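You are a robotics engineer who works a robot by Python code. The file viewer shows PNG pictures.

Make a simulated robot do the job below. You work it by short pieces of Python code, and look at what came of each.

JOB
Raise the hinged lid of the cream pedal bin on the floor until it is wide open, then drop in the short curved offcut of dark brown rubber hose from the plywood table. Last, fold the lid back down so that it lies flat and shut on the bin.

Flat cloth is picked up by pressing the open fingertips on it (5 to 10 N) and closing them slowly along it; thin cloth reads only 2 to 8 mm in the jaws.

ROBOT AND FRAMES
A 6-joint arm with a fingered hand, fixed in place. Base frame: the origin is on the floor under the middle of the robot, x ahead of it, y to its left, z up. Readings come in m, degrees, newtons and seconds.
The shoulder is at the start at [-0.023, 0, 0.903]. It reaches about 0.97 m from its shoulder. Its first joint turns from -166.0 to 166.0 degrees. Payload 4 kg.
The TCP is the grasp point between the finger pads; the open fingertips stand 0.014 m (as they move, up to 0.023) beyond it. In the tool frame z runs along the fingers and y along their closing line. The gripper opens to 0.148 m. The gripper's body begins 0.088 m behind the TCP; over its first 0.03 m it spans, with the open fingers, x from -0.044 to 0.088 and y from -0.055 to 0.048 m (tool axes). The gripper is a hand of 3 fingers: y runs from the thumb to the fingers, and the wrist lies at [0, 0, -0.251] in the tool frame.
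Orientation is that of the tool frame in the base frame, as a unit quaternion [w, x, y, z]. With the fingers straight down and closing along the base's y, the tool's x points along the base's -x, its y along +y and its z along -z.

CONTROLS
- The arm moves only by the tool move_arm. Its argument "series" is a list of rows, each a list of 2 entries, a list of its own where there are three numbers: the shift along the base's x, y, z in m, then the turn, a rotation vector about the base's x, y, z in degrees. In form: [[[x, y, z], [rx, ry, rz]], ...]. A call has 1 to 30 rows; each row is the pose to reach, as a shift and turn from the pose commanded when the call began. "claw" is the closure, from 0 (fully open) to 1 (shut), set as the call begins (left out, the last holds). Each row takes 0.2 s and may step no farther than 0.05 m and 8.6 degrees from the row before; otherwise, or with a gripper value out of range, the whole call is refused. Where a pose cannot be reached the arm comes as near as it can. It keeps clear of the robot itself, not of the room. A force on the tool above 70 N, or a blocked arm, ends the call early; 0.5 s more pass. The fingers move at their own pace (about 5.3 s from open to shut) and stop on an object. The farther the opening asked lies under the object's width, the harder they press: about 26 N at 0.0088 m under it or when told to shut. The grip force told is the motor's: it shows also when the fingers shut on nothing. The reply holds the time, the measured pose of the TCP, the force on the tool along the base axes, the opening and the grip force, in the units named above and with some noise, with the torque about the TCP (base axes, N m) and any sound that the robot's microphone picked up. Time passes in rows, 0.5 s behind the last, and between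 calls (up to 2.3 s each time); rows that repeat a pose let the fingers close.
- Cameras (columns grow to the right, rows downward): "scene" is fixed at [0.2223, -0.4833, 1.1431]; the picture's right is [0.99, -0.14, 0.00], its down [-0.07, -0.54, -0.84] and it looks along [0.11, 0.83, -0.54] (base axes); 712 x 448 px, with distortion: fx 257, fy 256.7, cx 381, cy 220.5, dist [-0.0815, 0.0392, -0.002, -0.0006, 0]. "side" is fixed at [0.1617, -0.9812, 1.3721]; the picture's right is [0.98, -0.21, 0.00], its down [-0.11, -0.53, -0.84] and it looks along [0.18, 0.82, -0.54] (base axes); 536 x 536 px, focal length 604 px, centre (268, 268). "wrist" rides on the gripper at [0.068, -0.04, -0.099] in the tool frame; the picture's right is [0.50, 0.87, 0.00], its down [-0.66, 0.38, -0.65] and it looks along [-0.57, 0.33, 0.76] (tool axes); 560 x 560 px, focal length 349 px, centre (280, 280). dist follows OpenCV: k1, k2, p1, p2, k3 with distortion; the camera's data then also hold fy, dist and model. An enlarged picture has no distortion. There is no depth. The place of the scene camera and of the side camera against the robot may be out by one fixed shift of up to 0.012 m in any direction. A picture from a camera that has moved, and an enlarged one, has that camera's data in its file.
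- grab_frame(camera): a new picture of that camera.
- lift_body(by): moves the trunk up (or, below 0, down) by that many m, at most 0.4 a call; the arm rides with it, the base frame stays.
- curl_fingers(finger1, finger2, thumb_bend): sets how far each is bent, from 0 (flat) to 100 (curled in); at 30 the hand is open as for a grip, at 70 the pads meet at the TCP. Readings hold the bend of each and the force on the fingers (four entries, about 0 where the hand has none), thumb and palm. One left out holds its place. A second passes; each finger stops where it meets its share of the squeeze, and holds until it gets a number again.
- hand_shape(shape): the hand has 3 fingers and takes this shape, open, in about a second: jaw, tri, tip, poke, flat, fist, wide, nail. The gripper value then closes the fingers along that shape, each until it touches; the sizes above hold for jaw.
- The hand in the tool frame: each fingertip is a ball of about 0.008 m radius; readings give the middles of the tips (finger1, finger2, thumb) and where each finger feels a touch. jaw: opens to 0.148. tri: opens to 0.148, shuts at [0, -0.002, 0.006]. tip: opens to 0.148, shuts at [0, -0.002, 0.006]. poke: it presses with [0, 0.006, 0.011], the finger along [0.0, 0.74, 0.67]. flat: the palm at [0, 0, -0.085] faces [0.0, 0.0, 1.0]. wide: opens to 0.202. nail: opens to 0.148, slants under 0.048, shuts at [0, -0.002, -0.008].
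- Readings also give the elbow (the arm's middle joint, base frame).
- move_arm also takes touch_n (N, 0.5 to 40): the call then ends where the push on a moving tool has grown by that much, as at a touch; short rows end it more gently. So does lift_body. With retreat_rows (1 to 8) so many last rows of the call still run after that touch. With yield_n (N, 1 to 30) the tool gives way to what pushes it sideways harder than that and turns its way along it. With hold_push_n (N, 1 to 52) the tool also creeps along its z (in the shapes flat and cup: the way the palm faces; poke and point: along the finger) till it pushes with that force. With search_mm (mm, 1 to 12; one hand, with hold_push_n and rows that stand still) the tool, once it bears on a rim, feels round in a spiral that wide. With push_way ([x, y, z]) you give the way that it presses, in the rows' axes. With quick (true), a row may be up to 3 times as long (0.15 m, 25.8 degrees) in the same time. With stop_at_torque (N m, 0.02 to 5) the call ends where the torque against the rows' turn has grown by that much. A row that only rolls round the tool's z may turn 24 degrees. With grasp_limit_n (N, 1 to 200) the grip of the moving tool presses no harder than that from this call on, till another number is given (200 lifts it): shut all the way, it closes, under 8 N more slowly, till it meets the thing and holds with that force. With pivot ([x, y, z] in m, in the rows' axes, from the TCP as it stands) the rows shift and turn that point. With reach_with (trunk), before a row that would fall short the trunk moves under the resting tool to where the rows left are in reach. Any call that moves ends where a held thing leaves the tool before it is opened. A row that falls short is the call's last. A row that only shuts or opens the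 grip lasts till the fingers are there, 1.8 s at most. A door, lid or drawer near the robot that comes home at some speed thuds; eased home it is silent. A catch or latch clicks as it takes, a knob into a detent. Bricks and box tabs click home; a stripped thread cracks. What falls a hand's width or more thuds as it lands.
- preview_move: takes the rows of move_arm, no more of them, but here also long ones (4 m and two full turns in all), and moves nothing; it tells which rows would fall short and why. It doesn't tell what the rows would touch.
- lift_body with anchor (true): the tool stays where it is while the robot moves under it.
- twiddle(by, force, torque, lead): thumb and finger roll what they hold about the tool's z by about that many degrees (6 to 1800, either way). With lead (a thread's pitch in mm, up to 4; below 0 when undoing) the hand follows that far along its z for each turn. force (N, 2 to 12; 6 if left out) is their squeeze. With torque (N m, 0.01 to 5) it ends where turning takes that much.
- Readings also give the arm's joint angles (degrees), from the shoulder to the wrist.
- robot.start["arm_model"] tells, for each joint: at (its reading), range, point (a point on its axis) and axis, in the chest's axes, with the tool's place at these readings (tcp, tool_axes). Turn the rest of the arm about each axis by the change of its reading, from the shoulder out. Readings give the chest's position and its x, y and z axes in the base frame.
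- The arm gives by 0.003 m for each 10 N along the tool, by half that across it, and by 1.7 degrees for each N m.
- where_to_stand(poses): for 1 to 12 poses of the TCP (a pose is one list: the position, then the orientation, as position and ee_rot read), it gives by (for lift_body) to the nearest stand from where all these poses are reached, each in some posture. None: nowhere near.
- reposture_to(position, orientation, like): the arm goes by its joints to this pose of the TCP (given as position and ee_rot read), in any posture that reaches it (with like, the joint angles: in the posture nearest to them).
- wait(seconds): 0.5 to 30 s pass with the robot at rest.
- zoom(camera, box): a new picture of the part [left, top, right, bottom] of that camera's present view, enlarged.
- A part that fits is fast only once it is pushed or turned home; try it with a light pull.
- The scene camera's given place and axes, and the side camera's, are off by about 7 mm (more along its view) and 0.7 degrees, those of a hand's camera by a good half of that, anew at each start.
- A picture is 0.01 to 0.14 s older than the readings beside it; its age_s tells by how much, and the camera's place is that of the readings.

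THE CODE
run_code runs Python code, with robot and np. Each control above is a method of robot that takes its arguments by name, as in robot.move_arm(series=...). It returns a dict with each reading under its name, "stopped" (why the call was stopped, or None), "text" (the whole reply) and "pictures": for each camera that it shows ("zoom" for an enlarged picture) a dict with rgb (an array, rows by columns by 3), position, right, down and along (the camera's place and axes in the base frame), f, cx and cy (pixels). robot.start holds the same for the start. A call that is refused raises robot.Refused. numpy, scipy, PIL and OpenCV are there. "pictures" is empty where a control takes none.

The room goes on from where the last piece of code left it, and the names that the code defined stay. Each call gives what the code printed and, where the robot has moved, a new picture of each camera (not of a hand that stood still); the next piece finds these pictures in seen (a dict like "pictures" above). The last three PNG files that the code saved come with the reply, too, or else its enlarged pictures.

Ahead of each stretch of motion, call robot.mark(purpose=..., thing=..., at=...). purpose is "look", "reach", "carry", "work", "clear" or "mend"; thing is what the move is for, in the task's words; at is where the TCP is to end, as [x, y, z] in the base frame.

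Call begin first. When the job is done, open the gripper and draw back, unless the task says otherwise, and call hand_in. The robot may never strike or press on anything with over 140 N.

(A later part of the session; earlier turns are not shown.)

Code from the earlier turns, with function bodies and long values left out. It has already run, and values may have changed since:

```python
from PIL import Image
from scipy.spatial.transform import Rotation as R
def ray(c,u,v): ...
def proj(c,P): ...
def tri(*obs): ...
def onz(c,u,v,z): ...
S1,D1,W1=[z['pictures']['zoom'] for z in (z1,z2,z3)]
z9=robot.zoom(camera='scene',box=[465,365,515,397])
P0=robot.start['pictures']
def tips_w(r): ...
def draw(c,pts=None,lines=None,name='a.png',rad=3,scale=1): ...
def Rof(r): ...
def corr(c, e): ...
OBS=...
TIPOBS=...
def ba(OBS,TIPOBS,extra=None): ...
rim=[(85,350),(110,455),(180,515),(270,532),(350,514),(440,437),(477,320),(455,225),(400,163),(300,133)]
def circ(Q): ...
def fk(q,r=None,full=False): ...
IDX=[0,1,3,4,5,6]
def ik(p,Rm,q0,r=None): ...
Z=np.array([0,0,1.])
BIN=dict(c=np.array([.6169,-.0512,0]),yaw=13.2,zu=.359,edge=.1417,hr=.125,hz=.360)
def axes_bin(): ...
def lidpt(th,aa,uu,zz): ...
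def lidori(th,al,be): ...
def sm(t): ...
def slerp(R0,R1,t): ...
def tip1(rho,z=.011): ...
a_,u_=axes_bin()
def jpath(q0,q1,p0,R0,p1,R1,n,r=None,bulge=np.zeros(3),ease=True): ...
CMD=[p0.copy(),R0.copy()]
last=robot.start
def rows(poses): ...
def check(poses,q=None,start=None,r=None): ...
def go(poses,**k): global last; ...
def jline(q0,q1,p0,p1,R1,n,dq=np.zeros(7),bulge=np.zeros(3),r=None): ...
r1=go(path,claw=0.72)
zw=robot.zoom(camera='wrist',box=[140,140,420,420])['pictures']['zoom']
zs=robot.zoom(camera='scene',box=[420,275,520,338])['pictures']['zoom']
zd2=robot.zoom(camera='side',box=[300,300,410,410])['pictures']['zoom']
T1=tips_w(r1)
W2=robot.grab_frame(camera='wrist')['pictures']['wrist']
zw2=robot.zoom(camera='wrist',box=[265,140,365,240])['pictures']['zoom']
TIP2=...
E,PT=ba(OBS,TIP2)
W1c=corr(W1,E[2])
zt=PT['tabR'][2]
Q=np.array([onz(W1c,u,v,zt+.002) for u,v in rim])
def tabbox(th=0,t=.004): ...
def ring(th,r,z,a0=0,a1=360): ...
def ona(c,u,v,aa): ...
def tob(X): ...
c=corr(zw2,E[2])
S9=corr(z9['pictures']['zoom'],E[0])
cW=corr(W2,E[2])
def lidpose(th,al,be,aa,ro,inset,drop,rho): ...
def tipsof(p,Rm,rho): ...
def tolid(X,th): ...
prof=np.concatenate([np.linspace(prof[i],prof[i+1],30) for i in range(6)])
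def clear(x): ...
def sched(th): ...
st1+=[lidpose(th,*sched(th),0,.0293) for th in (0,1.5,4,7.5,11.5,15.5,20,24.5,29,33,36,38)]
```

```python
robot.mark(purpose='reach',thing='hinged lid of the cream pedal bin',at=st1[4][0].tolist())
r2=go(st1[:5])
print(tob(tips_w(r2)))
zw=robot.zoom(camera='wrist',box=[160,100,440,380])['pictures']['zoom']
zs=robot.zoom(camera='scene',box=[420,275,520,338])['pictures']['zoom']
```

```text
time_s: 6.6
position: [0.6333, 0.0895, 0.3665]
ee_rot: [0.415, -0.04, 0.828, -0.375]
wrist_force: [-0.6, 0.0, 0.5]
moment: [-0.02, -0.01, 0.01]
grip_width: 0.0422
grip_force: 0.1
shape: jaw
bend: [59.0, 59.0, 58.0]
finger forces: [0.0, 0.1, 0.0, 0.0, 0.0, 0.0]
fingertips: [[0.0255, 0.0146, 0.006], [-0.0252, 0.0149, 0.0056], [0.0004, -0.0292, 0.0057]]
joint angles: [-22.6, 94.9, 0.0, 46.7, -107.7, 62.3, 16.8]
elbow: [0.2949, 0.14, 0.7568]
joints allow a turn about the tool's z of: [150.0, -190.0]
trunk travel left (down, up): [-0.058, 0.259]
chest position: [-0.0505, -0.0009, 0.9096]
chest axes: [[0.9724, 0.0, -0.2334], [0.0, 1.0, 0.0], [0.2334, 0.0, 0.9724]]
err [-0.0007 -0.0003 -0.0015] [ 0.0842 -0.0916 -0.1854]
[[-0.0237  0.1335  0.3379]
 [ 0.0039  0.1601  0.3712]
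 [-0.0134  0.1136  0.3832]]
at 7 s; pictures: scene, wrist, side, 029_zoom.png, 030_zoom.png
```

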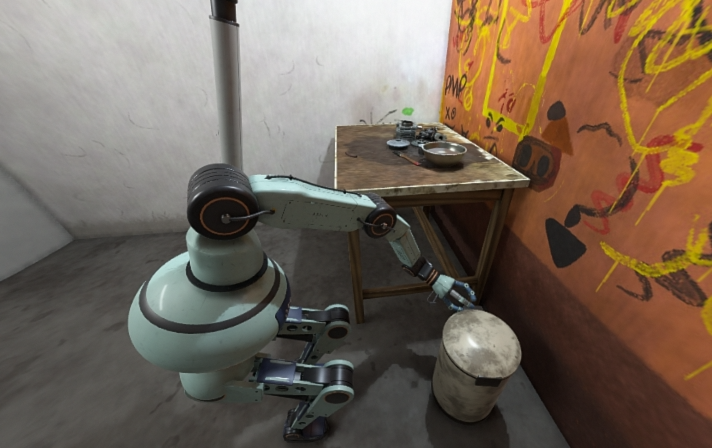

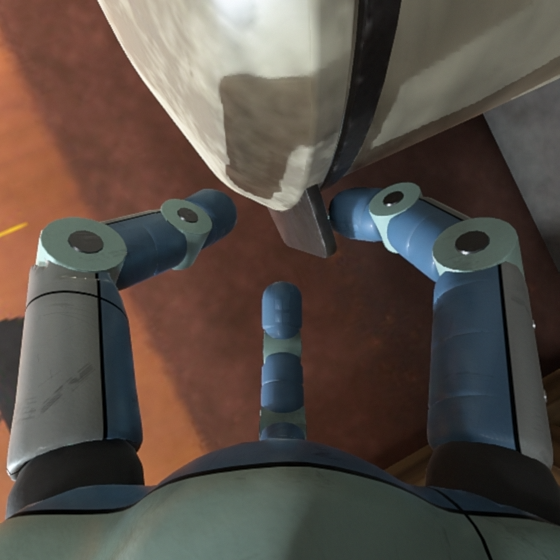

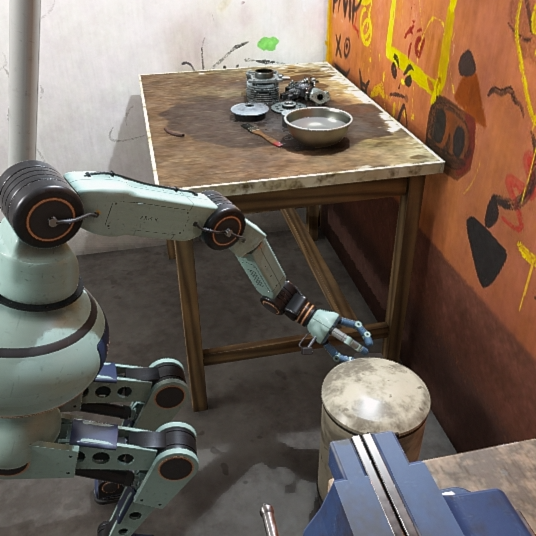

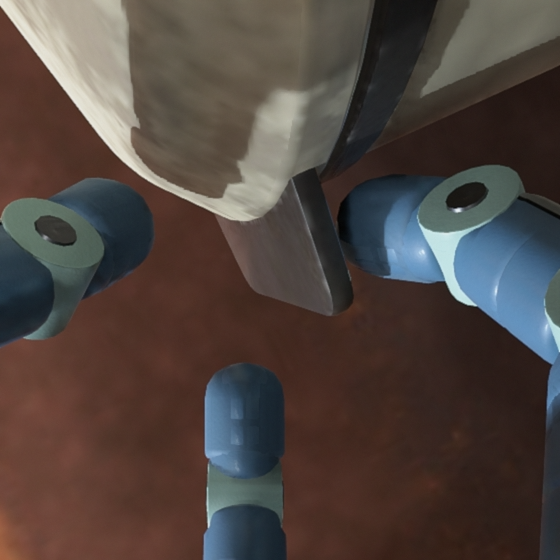

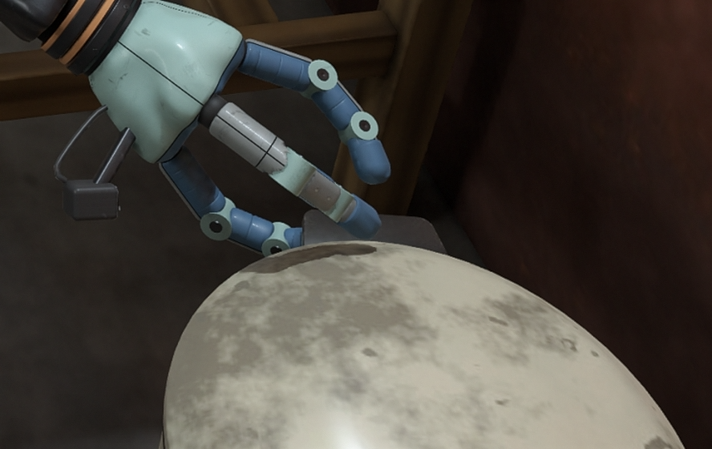

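```python
robot.mark(purpose='work',thing='hinged lid of the cream pedal bin',at=st1[-1][0].tolist())
r3=go(st1[5:])
print(tolid(tips_w(r3),38))
zw=robot.zoom(camera='wrist',box=[160,100,440,380])['pictures']['zoom']
zs=robot.zoom(camera='scene',box=[400,250,560,430])['pictures']['zoom']
draw(corr(zw,E[2]),tips_w(r3),tabbox(38),name='a.png');draw(corr(zs,E[0]),tips_w(r3),tabbox(38)+[ring(38,.1245,.357),ring(0,.122,0.0)],name='b.png')
```

```text
time_s: 9.5
position: [0.6257, 0.0161, 0.5236]
ee_rot: [0.341, 0.344, 0.851, -0.203]
wrist_force: [0.1, 1.0, -0.6]
moment: [0.01, -0.01, -0.02]
grip_width: 0.0422
grip_force: 0.1
shape: jaw
bend: [59.0, 59.0, 58.0]
finger forces: [0.6, 0.1, 0.0, 0.1, 0.0, 0.0]
fingertips: [[0.0239, 0.014, 0.0057], [-0.0252, 0.0149, 0.0056], [0.0004, -0.0292, 0.0057]]
touch: [[0.019, 0.0104, 0.0038], -, -]
joint angles: [-15.7, 58.7, 0.0, 80.8, -85.9, 45.9, 42.8]
elbow: [0.3327, 0.0924, 0.983]
joints allow a turn about the tool's z of: [130.0, -210.0]
trunk travel left (down, up): [-0.058, 0.259]
chest position: [-0.0505, -0.0008, 0.9096]
chest axes: [[0.9724, 0.0, -0.2335], [0.0, 1.0, -0.0001], [0.2335, 0.0001, 0.9724]]
err [ 0.0004  0.0004 -0.0008] [-0.0619 -0.1854 -0.0719]
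[[-0.0103  0.13    0.3441]
 [ 0.0205  0.1402  0.381 ]
 [-0.0195  0.1093  0.3878]]
at 9 s; pictures: scene, wrist, side, a.png, b.png
```

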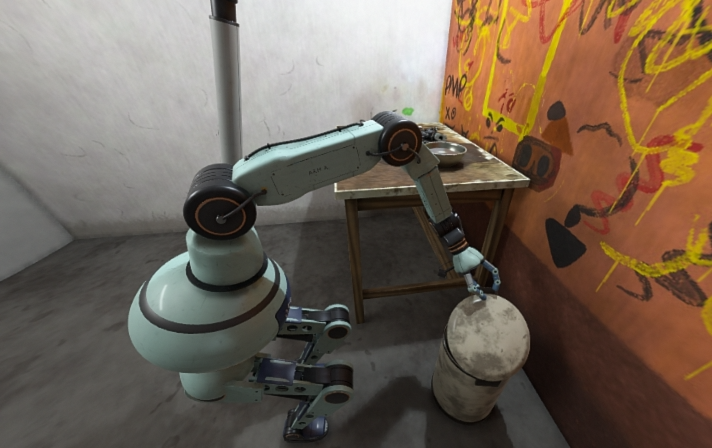

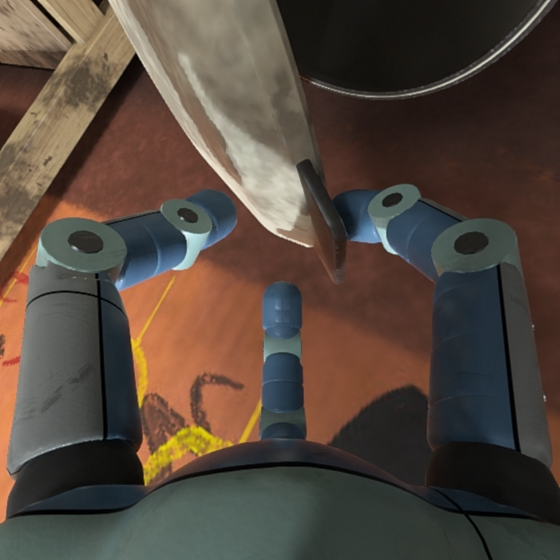

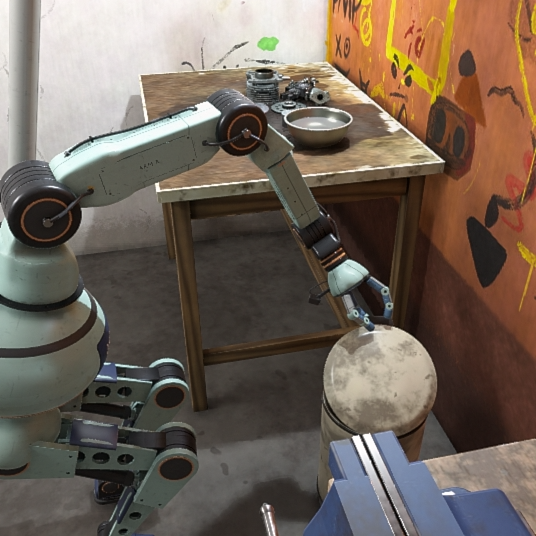

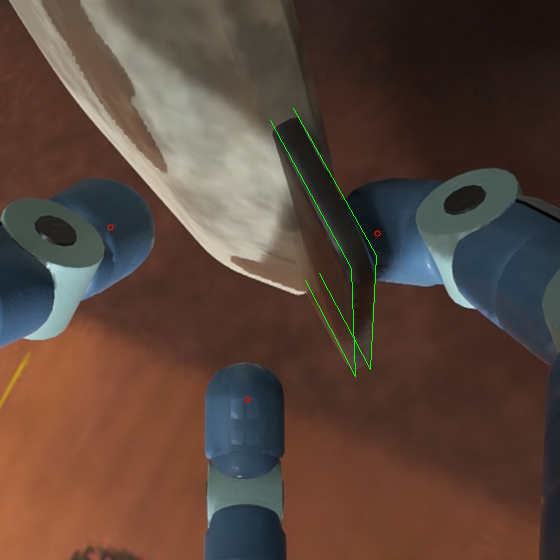

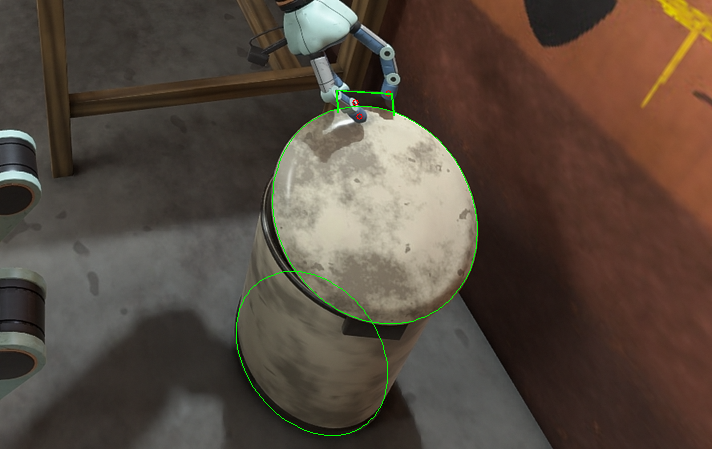

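```python
st2=[lidpose(th,*sched(th),0,.0293) for th in (40,43,47,52,57,62,67,72,77,81.5,85.5,89,91.5,93)]
robot.mark(purpose='work',thing='hinged lid of the cream pedal bin',at=st2[-1][0].tolist())
r4=go(st2)
def look(r,th):
    global zw,zs
    print(tolid(tips_w(r),th))
    zw=robot.zoom(camera='wrist',box=[160,100,440,380])['pictures']['zoom']
    zs=robot.zoom(camera='scene',box=[400,250,600,440])['pictures']['zoom']
    draw(corr(zw,E[2]),tips_w(r),tabbox(th),name='a.png');draw(corr(zs,E[0]),tips_w(r),tabbox(th)+[ring(th,.1245,.357),ring(0,.122,0.0)],name='b.png')
look(r4,93)
```

```text
time_s: 12.6
position: [0.5811, -0.2031, 0.6059]
ee_rot: [-0.031, 0.594, 0.801, 0.072]
wrist_force: [-0.7, 0.4, 0.5]
moment: [0.0, 0.03, 0.01]
grip_width: 0.0418
grip_force: 0.2
shape: jaw
bend: [59.0, 59.0, 58.0]
finger forces: [0.1, 0.1, 0.0, 0.1, 0.0, 0.0]
fingertips: [[0.0239, 0.014, 0.0057], [-0.0252, 0.0149, 0.0056], [0.0004, -0.0292, 0.0057]]
joint angles: [22.2, 49.9, 0.0, 66.8, 17.6, 53.3, -49.4]
elbow: [0.3058, -0.1192, 1.0405]
joints allow a turn about the tool's z of: [220.0, -120.0]
trunk travel left (down, up): [-0.058, 0.259]
chest position: [-0.0506, -0.0011, 0.9096]
chest axes: [[0.9724, 0.0001, -0.2334], [-0.0001, 1.0, 0.0003], [0.2334, -0.0003, 0.9724]]
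err [-0.0002 -0.0021  0.0005] [-0.0155 -0.0198  0.0789]
[[ 0.0004  0.1307  0.3472]
 [ 0.0258  0.1264  0.389 ]
 [-0.0252  0.1263  0.3889]]
at 13 s; pictures: scene, wrist, side, a.png, b.png
```

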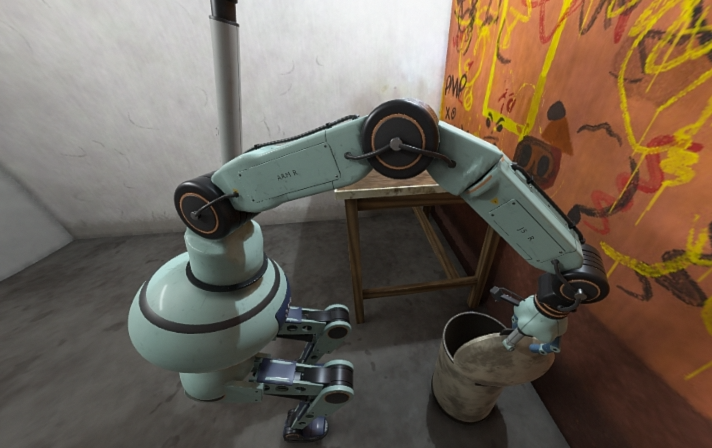

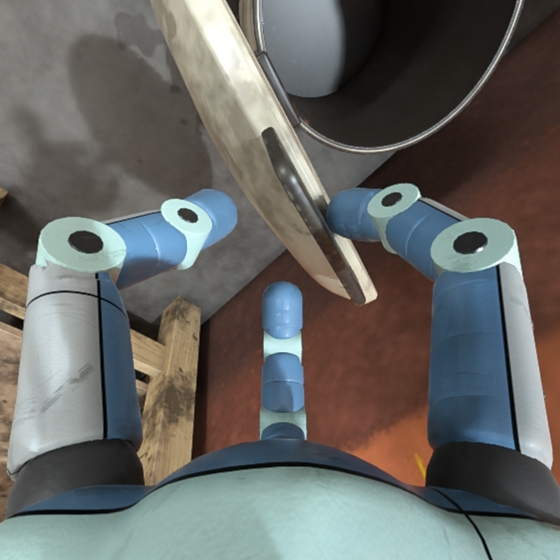

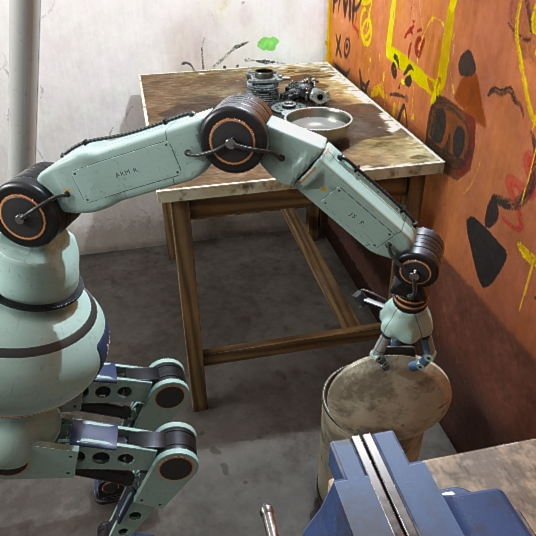

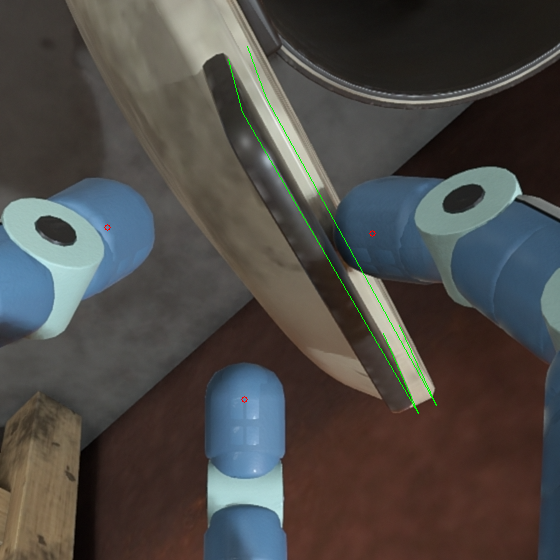

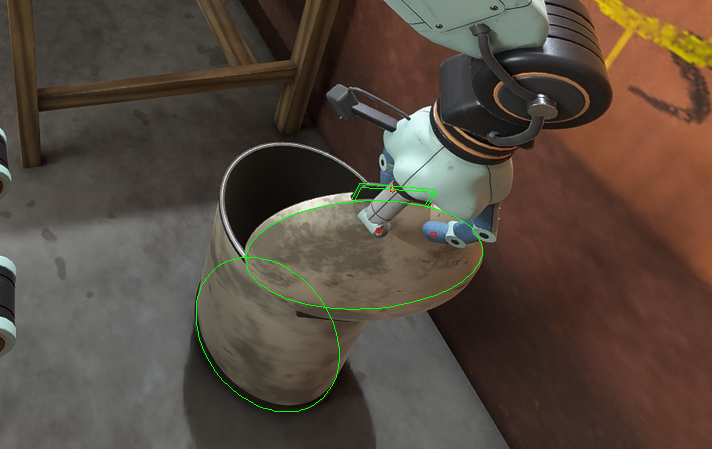

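```python
ths=np.arange(94,104.1,1.0)
st3=[lidpose(th,6-(th-93)*.7,90,0,0,.013,0,.0293) for th in ths]
robot.mark(purpose='work',thing='hinged lid of the cream pedal bin',at=st3[-1][0].tolist())
r5=go(st3,touch_n=1.5)
def ang(X):
    x=tob(X);return np.degrees(np.arctan2(x[2]-BIN['hz'],x[1]+BIN['hr'])+np.arcsin(.0085/.252))
th5=ang(tips_w(r5)[0]);print(th5)
look(r5,th5)
```

```text
time_s: 14.0
position: [0.5797, -0.2137, 0.6042]
ee_rot: [-0.033, 0.594, 0.8, 0.077]
wrist_force: [1.2, 1.0, 0.3]
moment: [0.02, 0.02, 0.0]
grip_width: 0.0425
grip_force: 0.1
shape: jaw
bend: [58.0, 59.0, 58.0]
finger forces: [1.0, 0.1, 0.1, 0.0, 0.0, 0.0]
fingertips: [[0.0251, 0.0149, 0.006], [-0.0252, 0.0149, 0.0056], [0.0004, -0.0292, 0.0057]]
touch: [[0.0217, 0.0107, 0.0091], -, -]
joint angles: [23.4, 50.6, 0.0, 65.8, 18.3, 54.2, -50.9]
elbow: [0.3068, -0.1241, 1.0372]
joints allow a turn about the tool's z of: [220.0, -120.0]
trunk travel left (down, up): [-0.058, 0.259]
chest position: [-0.0506, -0.0008, 0.9096]
chest axes: [[0.9724, 0.0, -0.2334], [0.0, 1.0, -0.0001], [0.2334, 0.0001, 0.9724]]
stopped in row 4: the force on the tool changed by as much as was asked; the commanded pose now lies on the row's line, as far along as the tool got
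err [0.0093 0.0341 0.006 ] [-2.6253  0.5799  0.0085]
95.9184675412101
[[ 0.0016  0.1296  0.3435]
 [ 0.0268  0.1272  0.387 ]
 [-0.0242  0.1271  0.3869]]
at 14 s; pictures: scene, wrist, side, a.png, b.png
```

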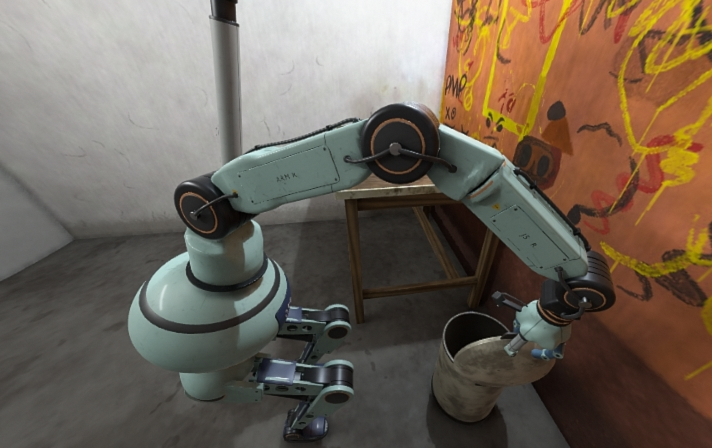

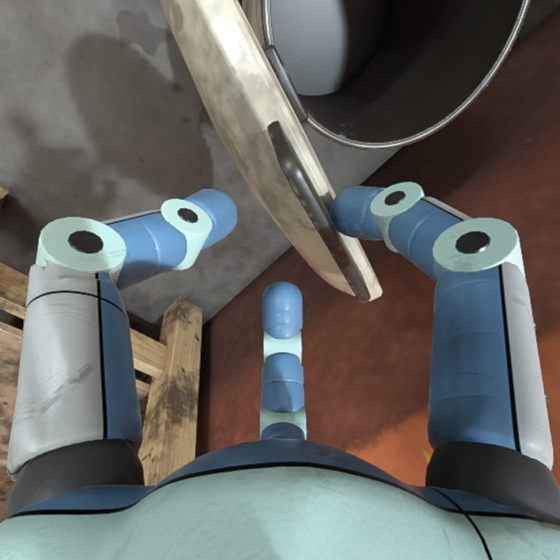

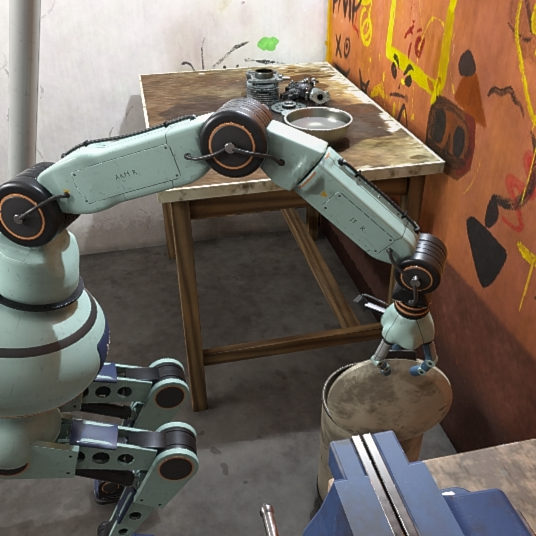

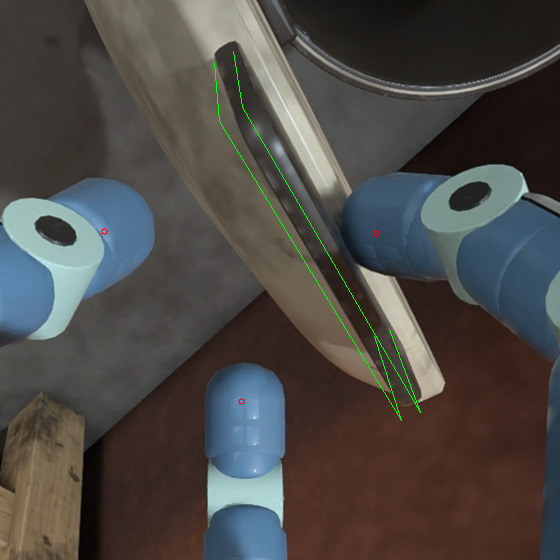

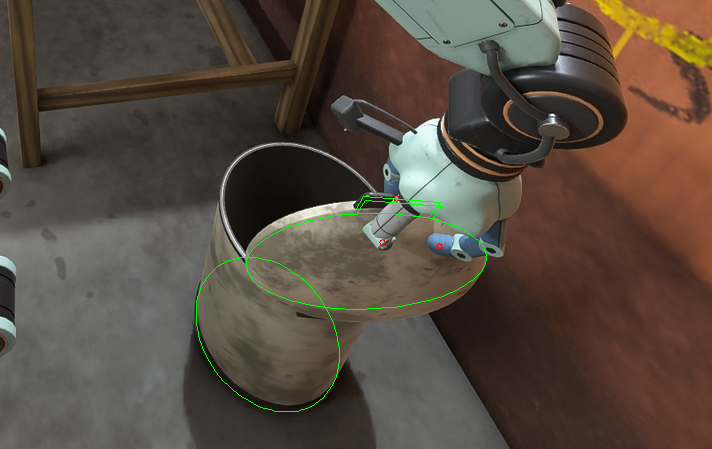

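```python
ths=np.arange(96.7,105.1,.8)
st3=[lidpose(th,6-(th-93)*.7,90,0.001,0,.013,0,.0293) for th in ths]
robot.mark(purpose='work',thing='hinged lid of the cream pedal bin',at=st3[-1][0].tolist())
r6=go(st3,touch_n=1.6)
th6=ang(tips_w(r6)[0]);print(th6)
look(r6,th6)
```

```text
time_s: 15.1
position: [0.579, -0.2155, 0.6043]
ee_rot: [-0.036, 0.594, 0.799, 0.084]
wrist_force: [0.7, 2.1, 0.8]
moment: [0.04, 0.02, 0.0]
grip_width: 0.0424
grip_force: 0.0
shape: jaw
bend: [58.0, 59.0, 58.0]
finger forces: [3.3, 0.0, 0.1, 0.0, 0.0, 0.0]
fingertips: [[0.0263, 0.0144, 0.0082], [-0.0252, 0.0149, 0.0056], [0.0004, -0.0292, 0.0057]]
touch: [[0.021, 0.0128, 0.0061], -, -]
joint angles: [23.9, 51.0, 0.0, 65.2, 19.3, 54.9, -51.9]
elbow: [0.3032, -0.1264, 1.0381]
joints allow a turn about the tool's z of: [220.0, -120.0]
trunk travel left (down, up): [-0.058, 0.259]
chest position: [-0.0506, -0.0007, 0.9097]
chest axes: [[0.9724, 0.0, -0.2334], [0.0, 1.0, -0.0002], [0.2334, 0.0002, 0.9724]]
stopped in row 3: the force on the tool changed by as much as was asked; the commanded pose now lies on the row's line, as far along as the tool got
err [0.0083 0.0355 0.0069] [-1.9744  0.4318 -0.0598]
96.10673322010626
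[[ 0.0004  0.1282  0.3436]
 [ 0.0265  0.1274  0.388 ]
 [-0.0245  0.1273  0.3878]]
at 15 s; pictures: scene, wrist, side, a.png, b.png
```

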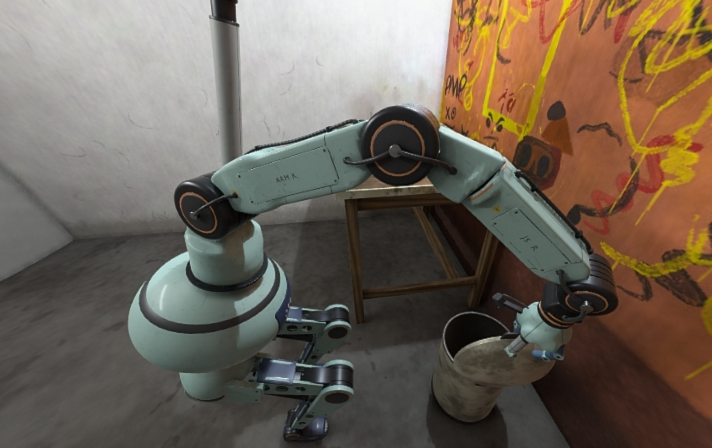

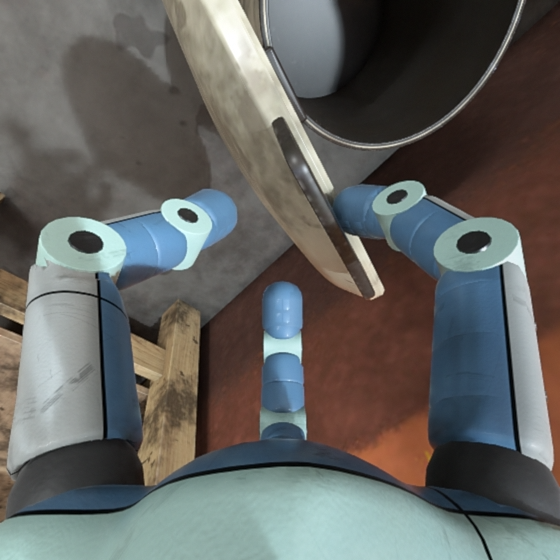

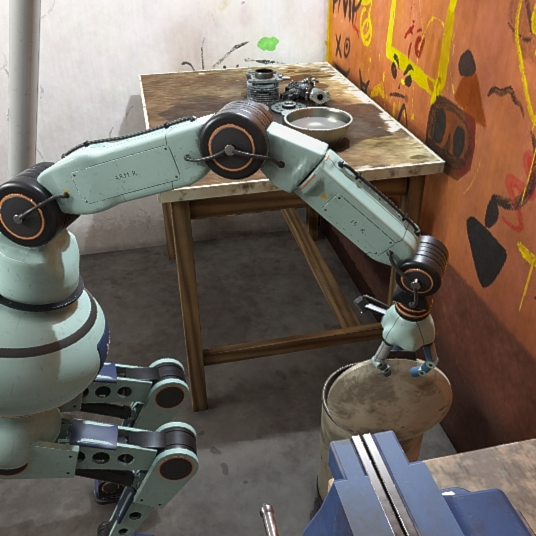

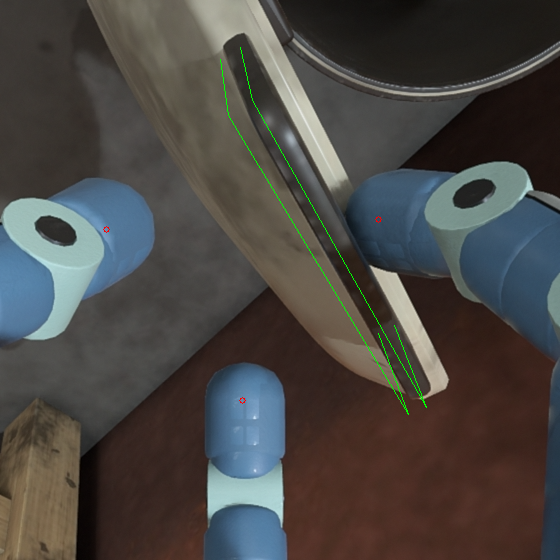

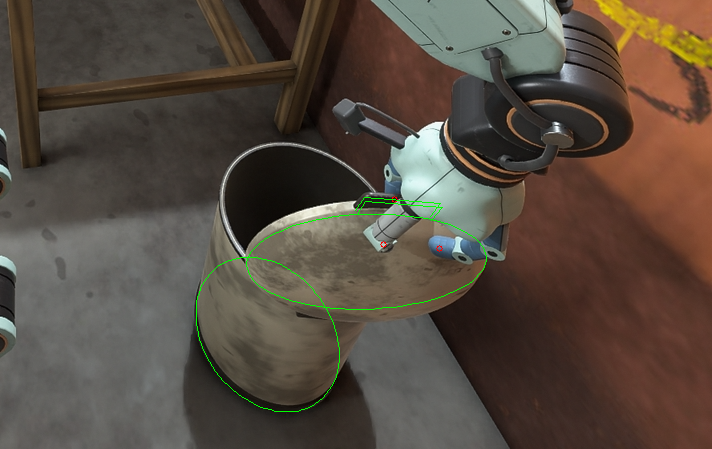

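```python
pc,Rc=CMD[0].copy(),CMD[1].copy()
up=[(pc+du*u_+dz*Z,Rc) for du,dz in [(.006,.002),(.010,.012),(.011,.030),(.014,.050),(.018,.062)]]
robot.mark(purpose='clear',thing='hinged lid of the cream pedal bin',at=up[-1][0].tolist())
r7=go(up)
look(r7,95)
def down(head,tilt=0,toward=67):
    y=np.array([np.cos(np.radians(head)),np.sin(np.radians(head)),0]);M=np.stack([np.cross(y,-Z),y,-Z],1)
    d=np.array([np.cos(np.radians(toward)),np.sin(np.radians(toward)),0])
    return R.from_rotvec(np.cross(-Z,d)*np.radians(tilt)).as_matrix()@M
ph=np.array([.240,.625,.865]);Rh=down(36.5,12)
def line(p0,R0,p1,R1,n,bulge=np.zeros(3)):
    out=[]
    for t in np.linspace(0,1,n+1)[1:]:
        s=.5*t+.5*sm(t);out.append((p0+(p1-p0)*s+np.array(bulge)*np.sin(np.pi*s),slerp(R0,R1,s)))
    return out
path=line(CMD[0],CMD[1],ph,Rh,24,[.03,0,.11])
q=check(path)
print('pipe',tri((P0['scene'],228,100),(P0['side'],22,50)))
```

```text
time_s: 16.5
position: [0.5807, -0.198, 0.6673]
ee_rot: [-0.036, 0.594, 0.8, 0.083]
wrist_force: [-0.7, 0.0, 1.3]
moment: [-0.03, 0.01, 0.05]
grip_width: 0.0425
grip_force: 0.1
shape: jaw
bend: [59.0, 59.0, 58.0]
finger forces: [0.1, 0.0, 0.1, 0.0, 0.0, 0.1]
fingertips: [[0.0239, 0.0141, 0.006], [-0.0252, 0.0149, 0.0056], [0.0004, -0.0292, 0.0057]]
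joint angles: [22.9, 44.2, 0.0, 67.6, 18.2, 58.7, -49.1]
elbow: [0.2901, -0.1111, 1.0768]
joints allow a turn about the tool's z of: [220.0, -120.0]
trunk travel left (down, up): [-0.058, 0.259]
chest position: [-0.0507, -0.0008, 0.9096]
chest axes: [[0.9724, 0.0, -0.2333], [0.0, 1.0, -0.0001], [0.2333, 0.0001, 0.9724]]
err [-0.0024 -0.      0.001 ] [-0.1012  0.0639  0.0722]
[[-0.0011  0.1915  0.328 ]
 [ 0.0242  0.1879  0.3699]
 [-0.0268  0.1879  0.3698]]
[ 0.577 -0.179  0.679] d 0.024 0.5 [ 21.  41.  71.  18.  58. -48.] 0.0 el [ 0.29 -0.1   1.09] wr [ 0.57 -0.22  0.93]
[ 0.57  -0.156  0.694] d 0.029 0.6 [ 20.  37.  76.  18.  56. -47.] 0.0 el [ 0.28 -0.09  1.11] wr [ 0.56 -0.2   0.94]
[ 0.562 -0.129  0.712] d 0.033 0.7 [ 18.  33.  80.  18.  55. -46.] 0.0 el [ 0.27 -0.07  1.13] wr [ 0.55 -0.17  0.96]
[ 0.553 -0.099  0.731] d 0.037 0.7 [ 15.  29.  84.  17.  55. -44.] 0.0 el [ 0.25 -0.06  1.15] wr [ 0.54 -0.14  0.98]
[ 0.543 -0.066  0.751] d 0.04 0.8 [ 12.  25.  88.  17.  54. -42.] 0.0 el [ 0.24 -0.04  1.17] wr [ 0.53 -0.11  1.  ]
[ 0.531 -0.031  0.772] d 0.043 0.9 [  9.  21.  91.  16.  54. -38.] 0.0 el [ 0.22 -0.03  1.19] wr [ 0.52 -0.08  1.02]
[0.519 0.007 0.793] d 0.045 0.9 [  4.  17.  94.  14.  54. -34.] 0.0 el [ 0.2  -0.01  1.21] wr [ 0.51 -0.04  1.04]
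[0.506 0.046 0.813] d 0.046 1.0 [ -0.  14.  96.  13.  54. -30.] 0.0 el [ 0.18 -0.    1.22] wr [0.49 0.   1.06]
[0.491 0.087 0.832] d 0.047 1.0 [ -5.  11.  98.  11.  54. -24.] 0.0 el [0.17 0.01 1.23] wr [0.48 0.04 1.08]
[0.476 0.128 0.849] d 0.048 1.0 [-11.   8.  99.   9.  55. -19.] 0.0 el [0.15 0.02 1.24] wr [0.46 0.08 1.1 ]
[0.459 0.171 0.864] d 0.048 1.0 [-17.   7.  99.   6.  55. -12.] 0.0 el [0.14 0.02 1.24] wr [0.44 0.13 1.11]
[0.442 0.214 0.876] d 0.048 1.0 [-24.   6.  99.   4.  55.  -6.] 0.0 el [0.13 0.03 1.24] wr [0.43 0.17 1.12]
[0.423 0.256 0.885] d 0.047 1.0 [-30.   6.  98.   1.  56.   1.] 0.0 el [0.13 0.04 1.25] wr [0.41 0.21 1.13]
[0.404 0.299 0.89 ] d 0.047 1.0 [-36.   7.  97.  -2.  56.   7.] 0.0 el [0.13 0.05 1.24] wr [0.39 0.25 1.14]
[0.385 0.34  0.894] d 0.046 1.0 [-42.   8.  95.  -4.  57.  13.] 0.0 el [0.13 0.06 1.24] wr [0.37 0.29 1.14]
[0.366 0.381 0.894] d 0.045 1.0 [-48.  11.  93.  -7.  57.  19.] 0.0 el [0.13 0.08 1.24] wr [0.35 0.33 1.14]
[0.346 0.42  0.893] d 0.044 1.0 [-53.  14.  90.  -8.  57.  23.] 0.0 el [0.14 0.1  1.23] wr [0.33 0.37 1.14]
[0.328 0.458 0.89 ] d 0.042 0.9 [-57.  17.  86. -10.  58.  27.] 0.0 el [0.14 0.12 1.22] wr [0.31 0.41 1.14]
[0.309 0.493 0.886] d 0.04 0.9 [-61.  20.  83. -12.  59.  31.] 0.0 el [0.14 0.14 1.21] wr [0.29 0.45 1.13]
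[0.292 0.526 0.882] d 0.037 0.8 [-64.  24.  79. -13.  60.  33.] 0.0 el [0.13 0.17 1.2 ] wr [0.27 0.48 1.13]
[0.277 0.556 0.877] d 0.034 0.7 [-67.  28.  74. -13.  61.  35.] 0.0 el [0.13 0.19 1.19] wr [0.26 0.51 1.12]
[0.263 0.583 0.872] d 0.031 0.7 [-69.  31.  70. -14.  63.  37.] 0.0 el [0.13 0.21 1.17] wr [0.24 0.53 1.12]
[0.25  0.606 0.868] d 0.027 0.6 [-71.  35.  65. -15.  64.  38.] 0.0 el [0.12 0.23 1.16] wr [0.23 0.56 1.11]
[0.24  0.625 0.865] d 0.022 0.5 [-72.  38.  61. -15.  66.  39.] 0.0 el [0.12 0.25 1.15] wr [0.22 0.58 1.11]
pipe (array([-0.0511,  0.247 ,  1.0812]), [0.0244, 0.0244])
at 17 s; pictures: scene, wrist, side, a.png, b.png
```

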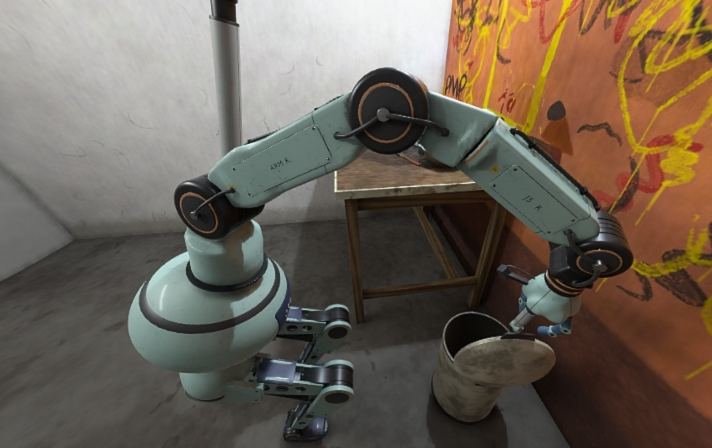

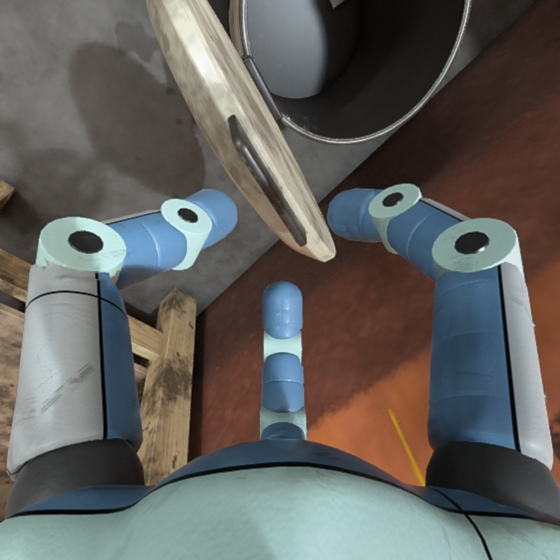

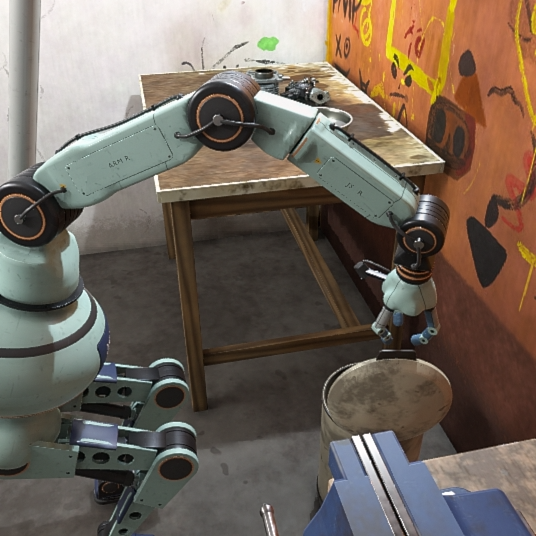

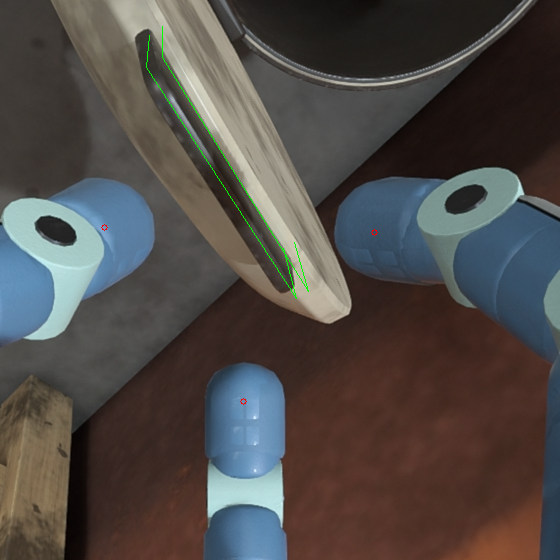

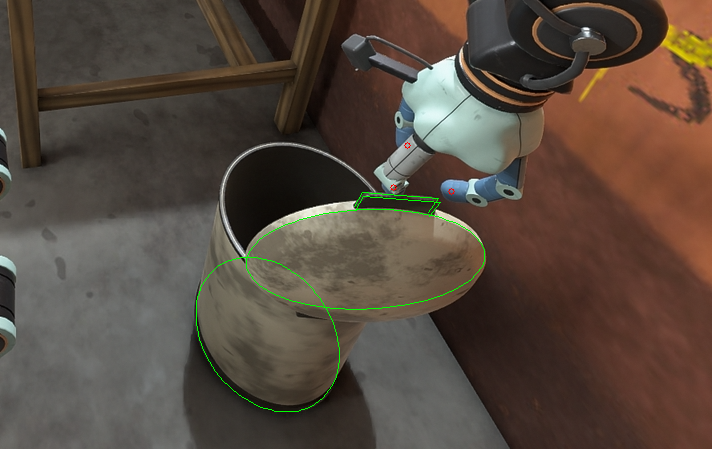

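```python
zp=robot.zoom(camera='scene',box=[130,0,330,200])['pictures']['zoom']
zq=robot.zoom(camera='side',box=[0,0,200,200])['pictures']['zoom']
cS,cD=corr(P0['scene'],E[0]),corr(P0['side'],E[1])
def xy(o1,o2):
    (p,d),(q,e)=ray(*o1),ray(*o2);t=np.linalg.solve(np.c_[d[:2],-e[:2]],(q-p)[:2]);return p+t[0]*d,q+t[1]*e
print(xy((cS,228,100),(cD,23,50)),xy((cS,241,100),(cD,39,50)))
print(robot.preview_move(series=rows(path))['text'])
print(robot.preview_move(series=rows([(ph,Rh),(np.array([.25,.65,.765]),down(36.5))]))['text'])
Image.fromarray(zp['rgb']).save('a.png');Image.fromarray(zq['rgb']).save('b.png')
```

```text
(array([-0.0204,  0.162 ,  1.0672]), array([-0.0204,  0.162 ,  1.1191])) (array([0.0052, 0.1667, 1.0656]), array([0.0052, 0.1667, 1.1165]))
every row is in reach
fingertips at the last pose, as now bent (base frame): [[0.236, 0.653, 0.864], [0.266, 0.614, 0.859], [0.216, 0.609, 0.854]]
every row is in reach
fingertips at the last pose, as now bent (base frame): [[0.246, 0.677, 0.759], [0.275, 0.638, 0.759], [0.226, 0.633, 0.759]]
at 17 s; pictures: scene, wrist, side, a.png, b.png
```

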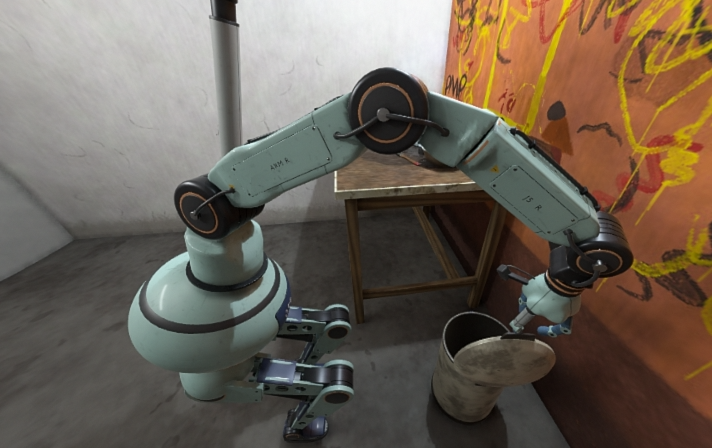

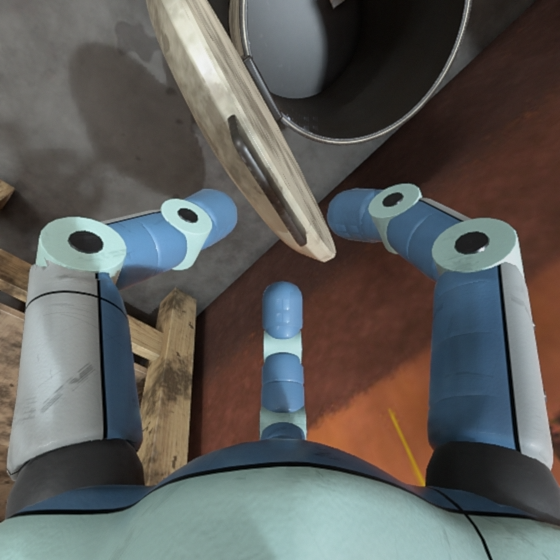

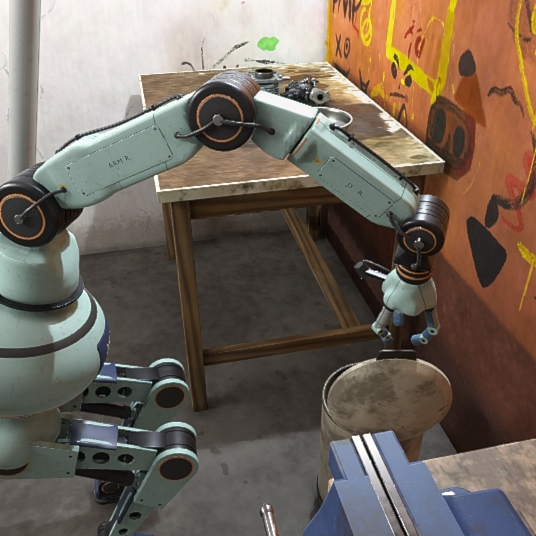

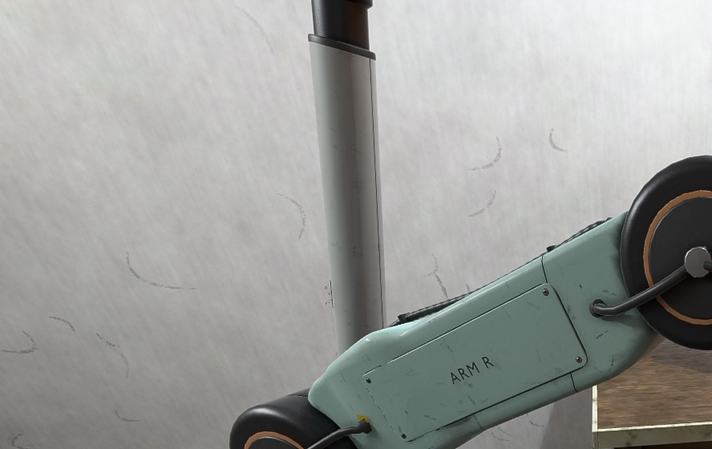

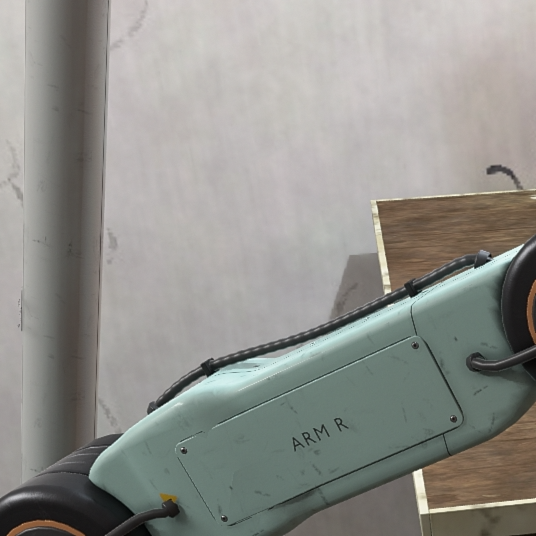

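```python
def plane(c,a,b):
    p,d=ray(c,*a);_,e=ray(c,*b);n=np.cross(d,e);n/=np.linalg.norm(n);return n,n@p
n1,k1=plane(corr(zp,E[0]),(343,60),(359,325));n2,k2=plane(corr(zq,E[1]),(67,5),(58,430))
pole=np.array([np.linalg.solve(np.array([n1,n2,Z]),[k1,k2,z]) for z in np.linspace(.7,1.4,71)])
print(pole[::10])
cq=corr(zq,E[1]);print('diam',80/cq['f']*((pole[40]-cq['position'])@cq['along']))
cp_=corr(zp,E[0]);print('diam',57/cp_['f']*((pole[40]-cp_['position'])@cp_['along']),proj(cp_,pole[40]),proj(cq,pole[40]))
q=np.array(last['joint angles'])
for p,Rm in path[8:]+[(np.array([.25,.65,.765]),down(36.5))]:
    q,e=ik(p,Rm,q);pts=fk(q,full=True)[2]
    seg=np.r_[np.linspace(pts[1],pts[3],30),np.linspace(pts[3],pts[5],30)]
    print(q[IDX].round(0),round(e,2),np.linalg.norm(seg[:,None]-pole[None],axis=2).min().round(3))
```

```text
[[-0.1225  0.1901  0.7   ]
 [-0.099   0.1951  0.8   ]
 [-0.0755  0.2001  0.9   ]
 [-0.052   0.2051  1.    ]
 [-0.0285  0.2101  1.1   ]
 [-0.005   0.2151  1.2   ]
 [ 0.0185  0.2201  1.3   ]
 [ 0.0421  0.2251  1.4   ]]
diam 0.05409203186794397
diam 0.05796516836223459 [[350.3748 183.389 ]] [[ 64.0158 147.0023]]
[ -5.  11.  98.  11.  54. -24.] 0.0 0.208
[-11.   8.  99.   9.  55. -18.] 0.0 0.208
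[-17.   7.  99.   6.  55. -12.] 0.0 0.208
[-24.   6.  99.   4.  55.  -6.] 0.0 0.208
[-30.   6.  98.   1.  56.   1.] 0.0 0.208
[-36.   7.  97.  -2.  56.   7.] 0.0 0.205
[-42.   8.  95.  -4.  57.  13.] 0.0 0.198
[-48.  11.  93.  -7.  57.  19.] 0.0 0.187
[-53.  14.  90.  -9.  57.  23.] 0.0 0.175
[-57.  17.  86. -10.  58.  27.] 0.0 0.164
[-61.  21.  83. -12.  59.  31.] 0.0 0.153
[-64.  24.  79. -13.  60.  33.] 0.0 0.143
[-67.  28.  74. -14.  61.  35.] 0.0 0.134
[-69.  31.  70. -14.  63.  37.] 0.0 0.126
[-71.  35.  65. -15.  64.  38.] 0.0 0.12
[-72.  38.  61. -15.  66.  39.] 0.0 0.115
[-70.  61.  31. -13.  83.  34.] 0.0 0.12
at 17 s; pictures: none, as the robot has not moved
```

```python
ph=np.array([.250,.632,.855]);Rh=down(36.5,9)
path=line(CMD[0],CMD[1],ph,Rh,24,[.03,0,.11])
robot.mark(purpose='reach',thing='short curved offcut of dark brown rubber hose',at=ph.tolist())
last=robot.hand_shape(shape='nail')
r8=go(path,claw=0.74)
W8=robot.grab_frame(camera='wrist')['pictures']['wrist']
print(proj(corr(W8,E[2]),[PT['hoseN'],PT['hoseF']]))
```

```text
time_s: 22.8
position: [0.2495, 0.6307, 0.8521]
ee_rot: [-0.007, 0.451, 0.889, 0.076]
wrist_force: [-0.3, 0.3, -0.2]
moment: [-0.02, -0.02, -0.01]
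grip_width: 0.0385
grip_force: 0.0
shape: nail
bend: [64.0, 64.0, 53.0]
finger forces: [0.0, 0.0, 0.0, 0.1, 0.0, 0.0]
fingertips: [[0.0242, 0.0141, -0.008], [-0.0236, 0.0129, -0.0077], [-0.0001, -0.027, -0.0075]]
joint angles: [-71.0, 42.6, 0.0, 53.2, -13.7, 71.2, 36.7]
elbow: [0.1211, 0.2655, 1.1249]
joints allow a turn about the tool's z of: [130.0, -200.0]
trunk travel left (down, up): [-0.058, 0.259]
chest position: [-0.0506, -0.0007, 0.9096]
chest axes: [[0.9724, 0.0, -0.2334], [0.0, 1.0, -0.0002], [0.2334, 0.0002, 0.9724]]
err [-0.0005 -0.0013 -0.0029] [-0.128   0.3298 -0.2785]
[[258.9099 209.6838]
 [328.0851  88.459 ]]
at 23 s; pictures: scene, wrist, side
```

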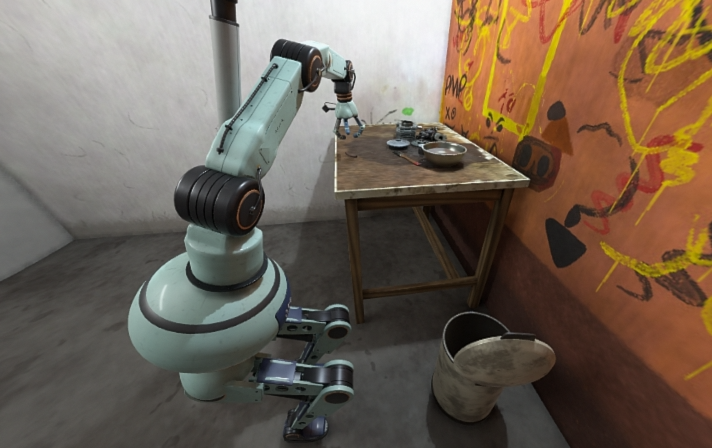

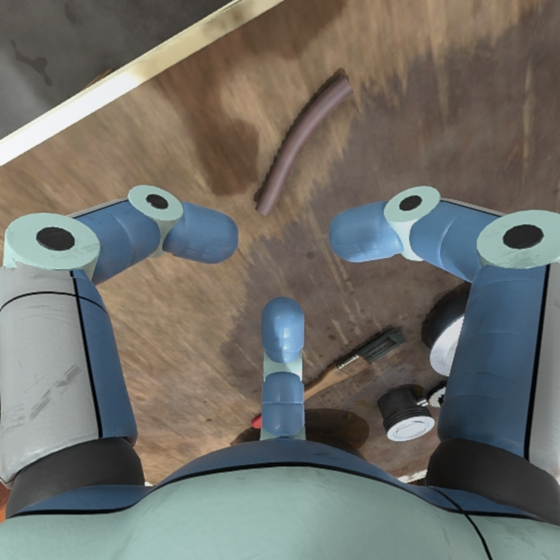

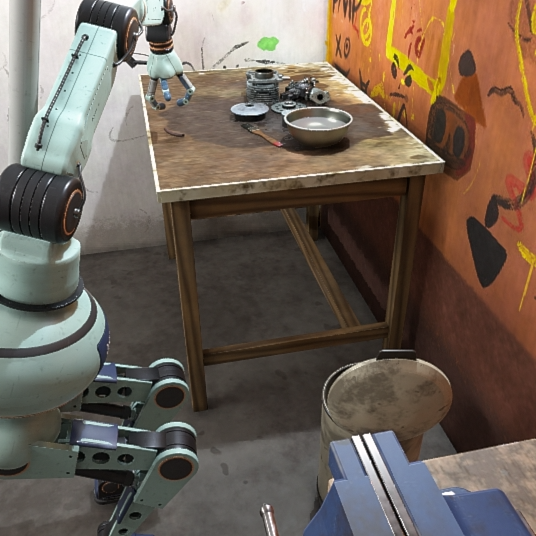

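```python
zw8=robot.zoom(camera='wrist',box=[215,55,395,235])['pictures']['zoom']
zs8=robot.zoom(camera='scene',box=[315,115,395,165])['pictures']['zoom']
zd8=robot.zoom(camera='side',box=[130,65,220,155])['pictures']['zoom']
T8=tips_w(r8);print(T8,proj(corr(zs8,E[0]),T8),proj(corr(zd8,E[1]),T8))
```

```text
[[0.246  0.6572 0.8638]
 [0.2734 0.6182 0.8595]
 [0.2274 0.6139 0.856 ]] [[301.464  163.1959]
 [362.7531 190.4868]
 [266.5051 204.2127]] [[232.7895 195.2537]
 [302.1682 226.5953]
 [200.4064 245.1241]]
at 23 s; pictures: 061_zoom.png, 062_zoom.png, 063_zoom.png
```

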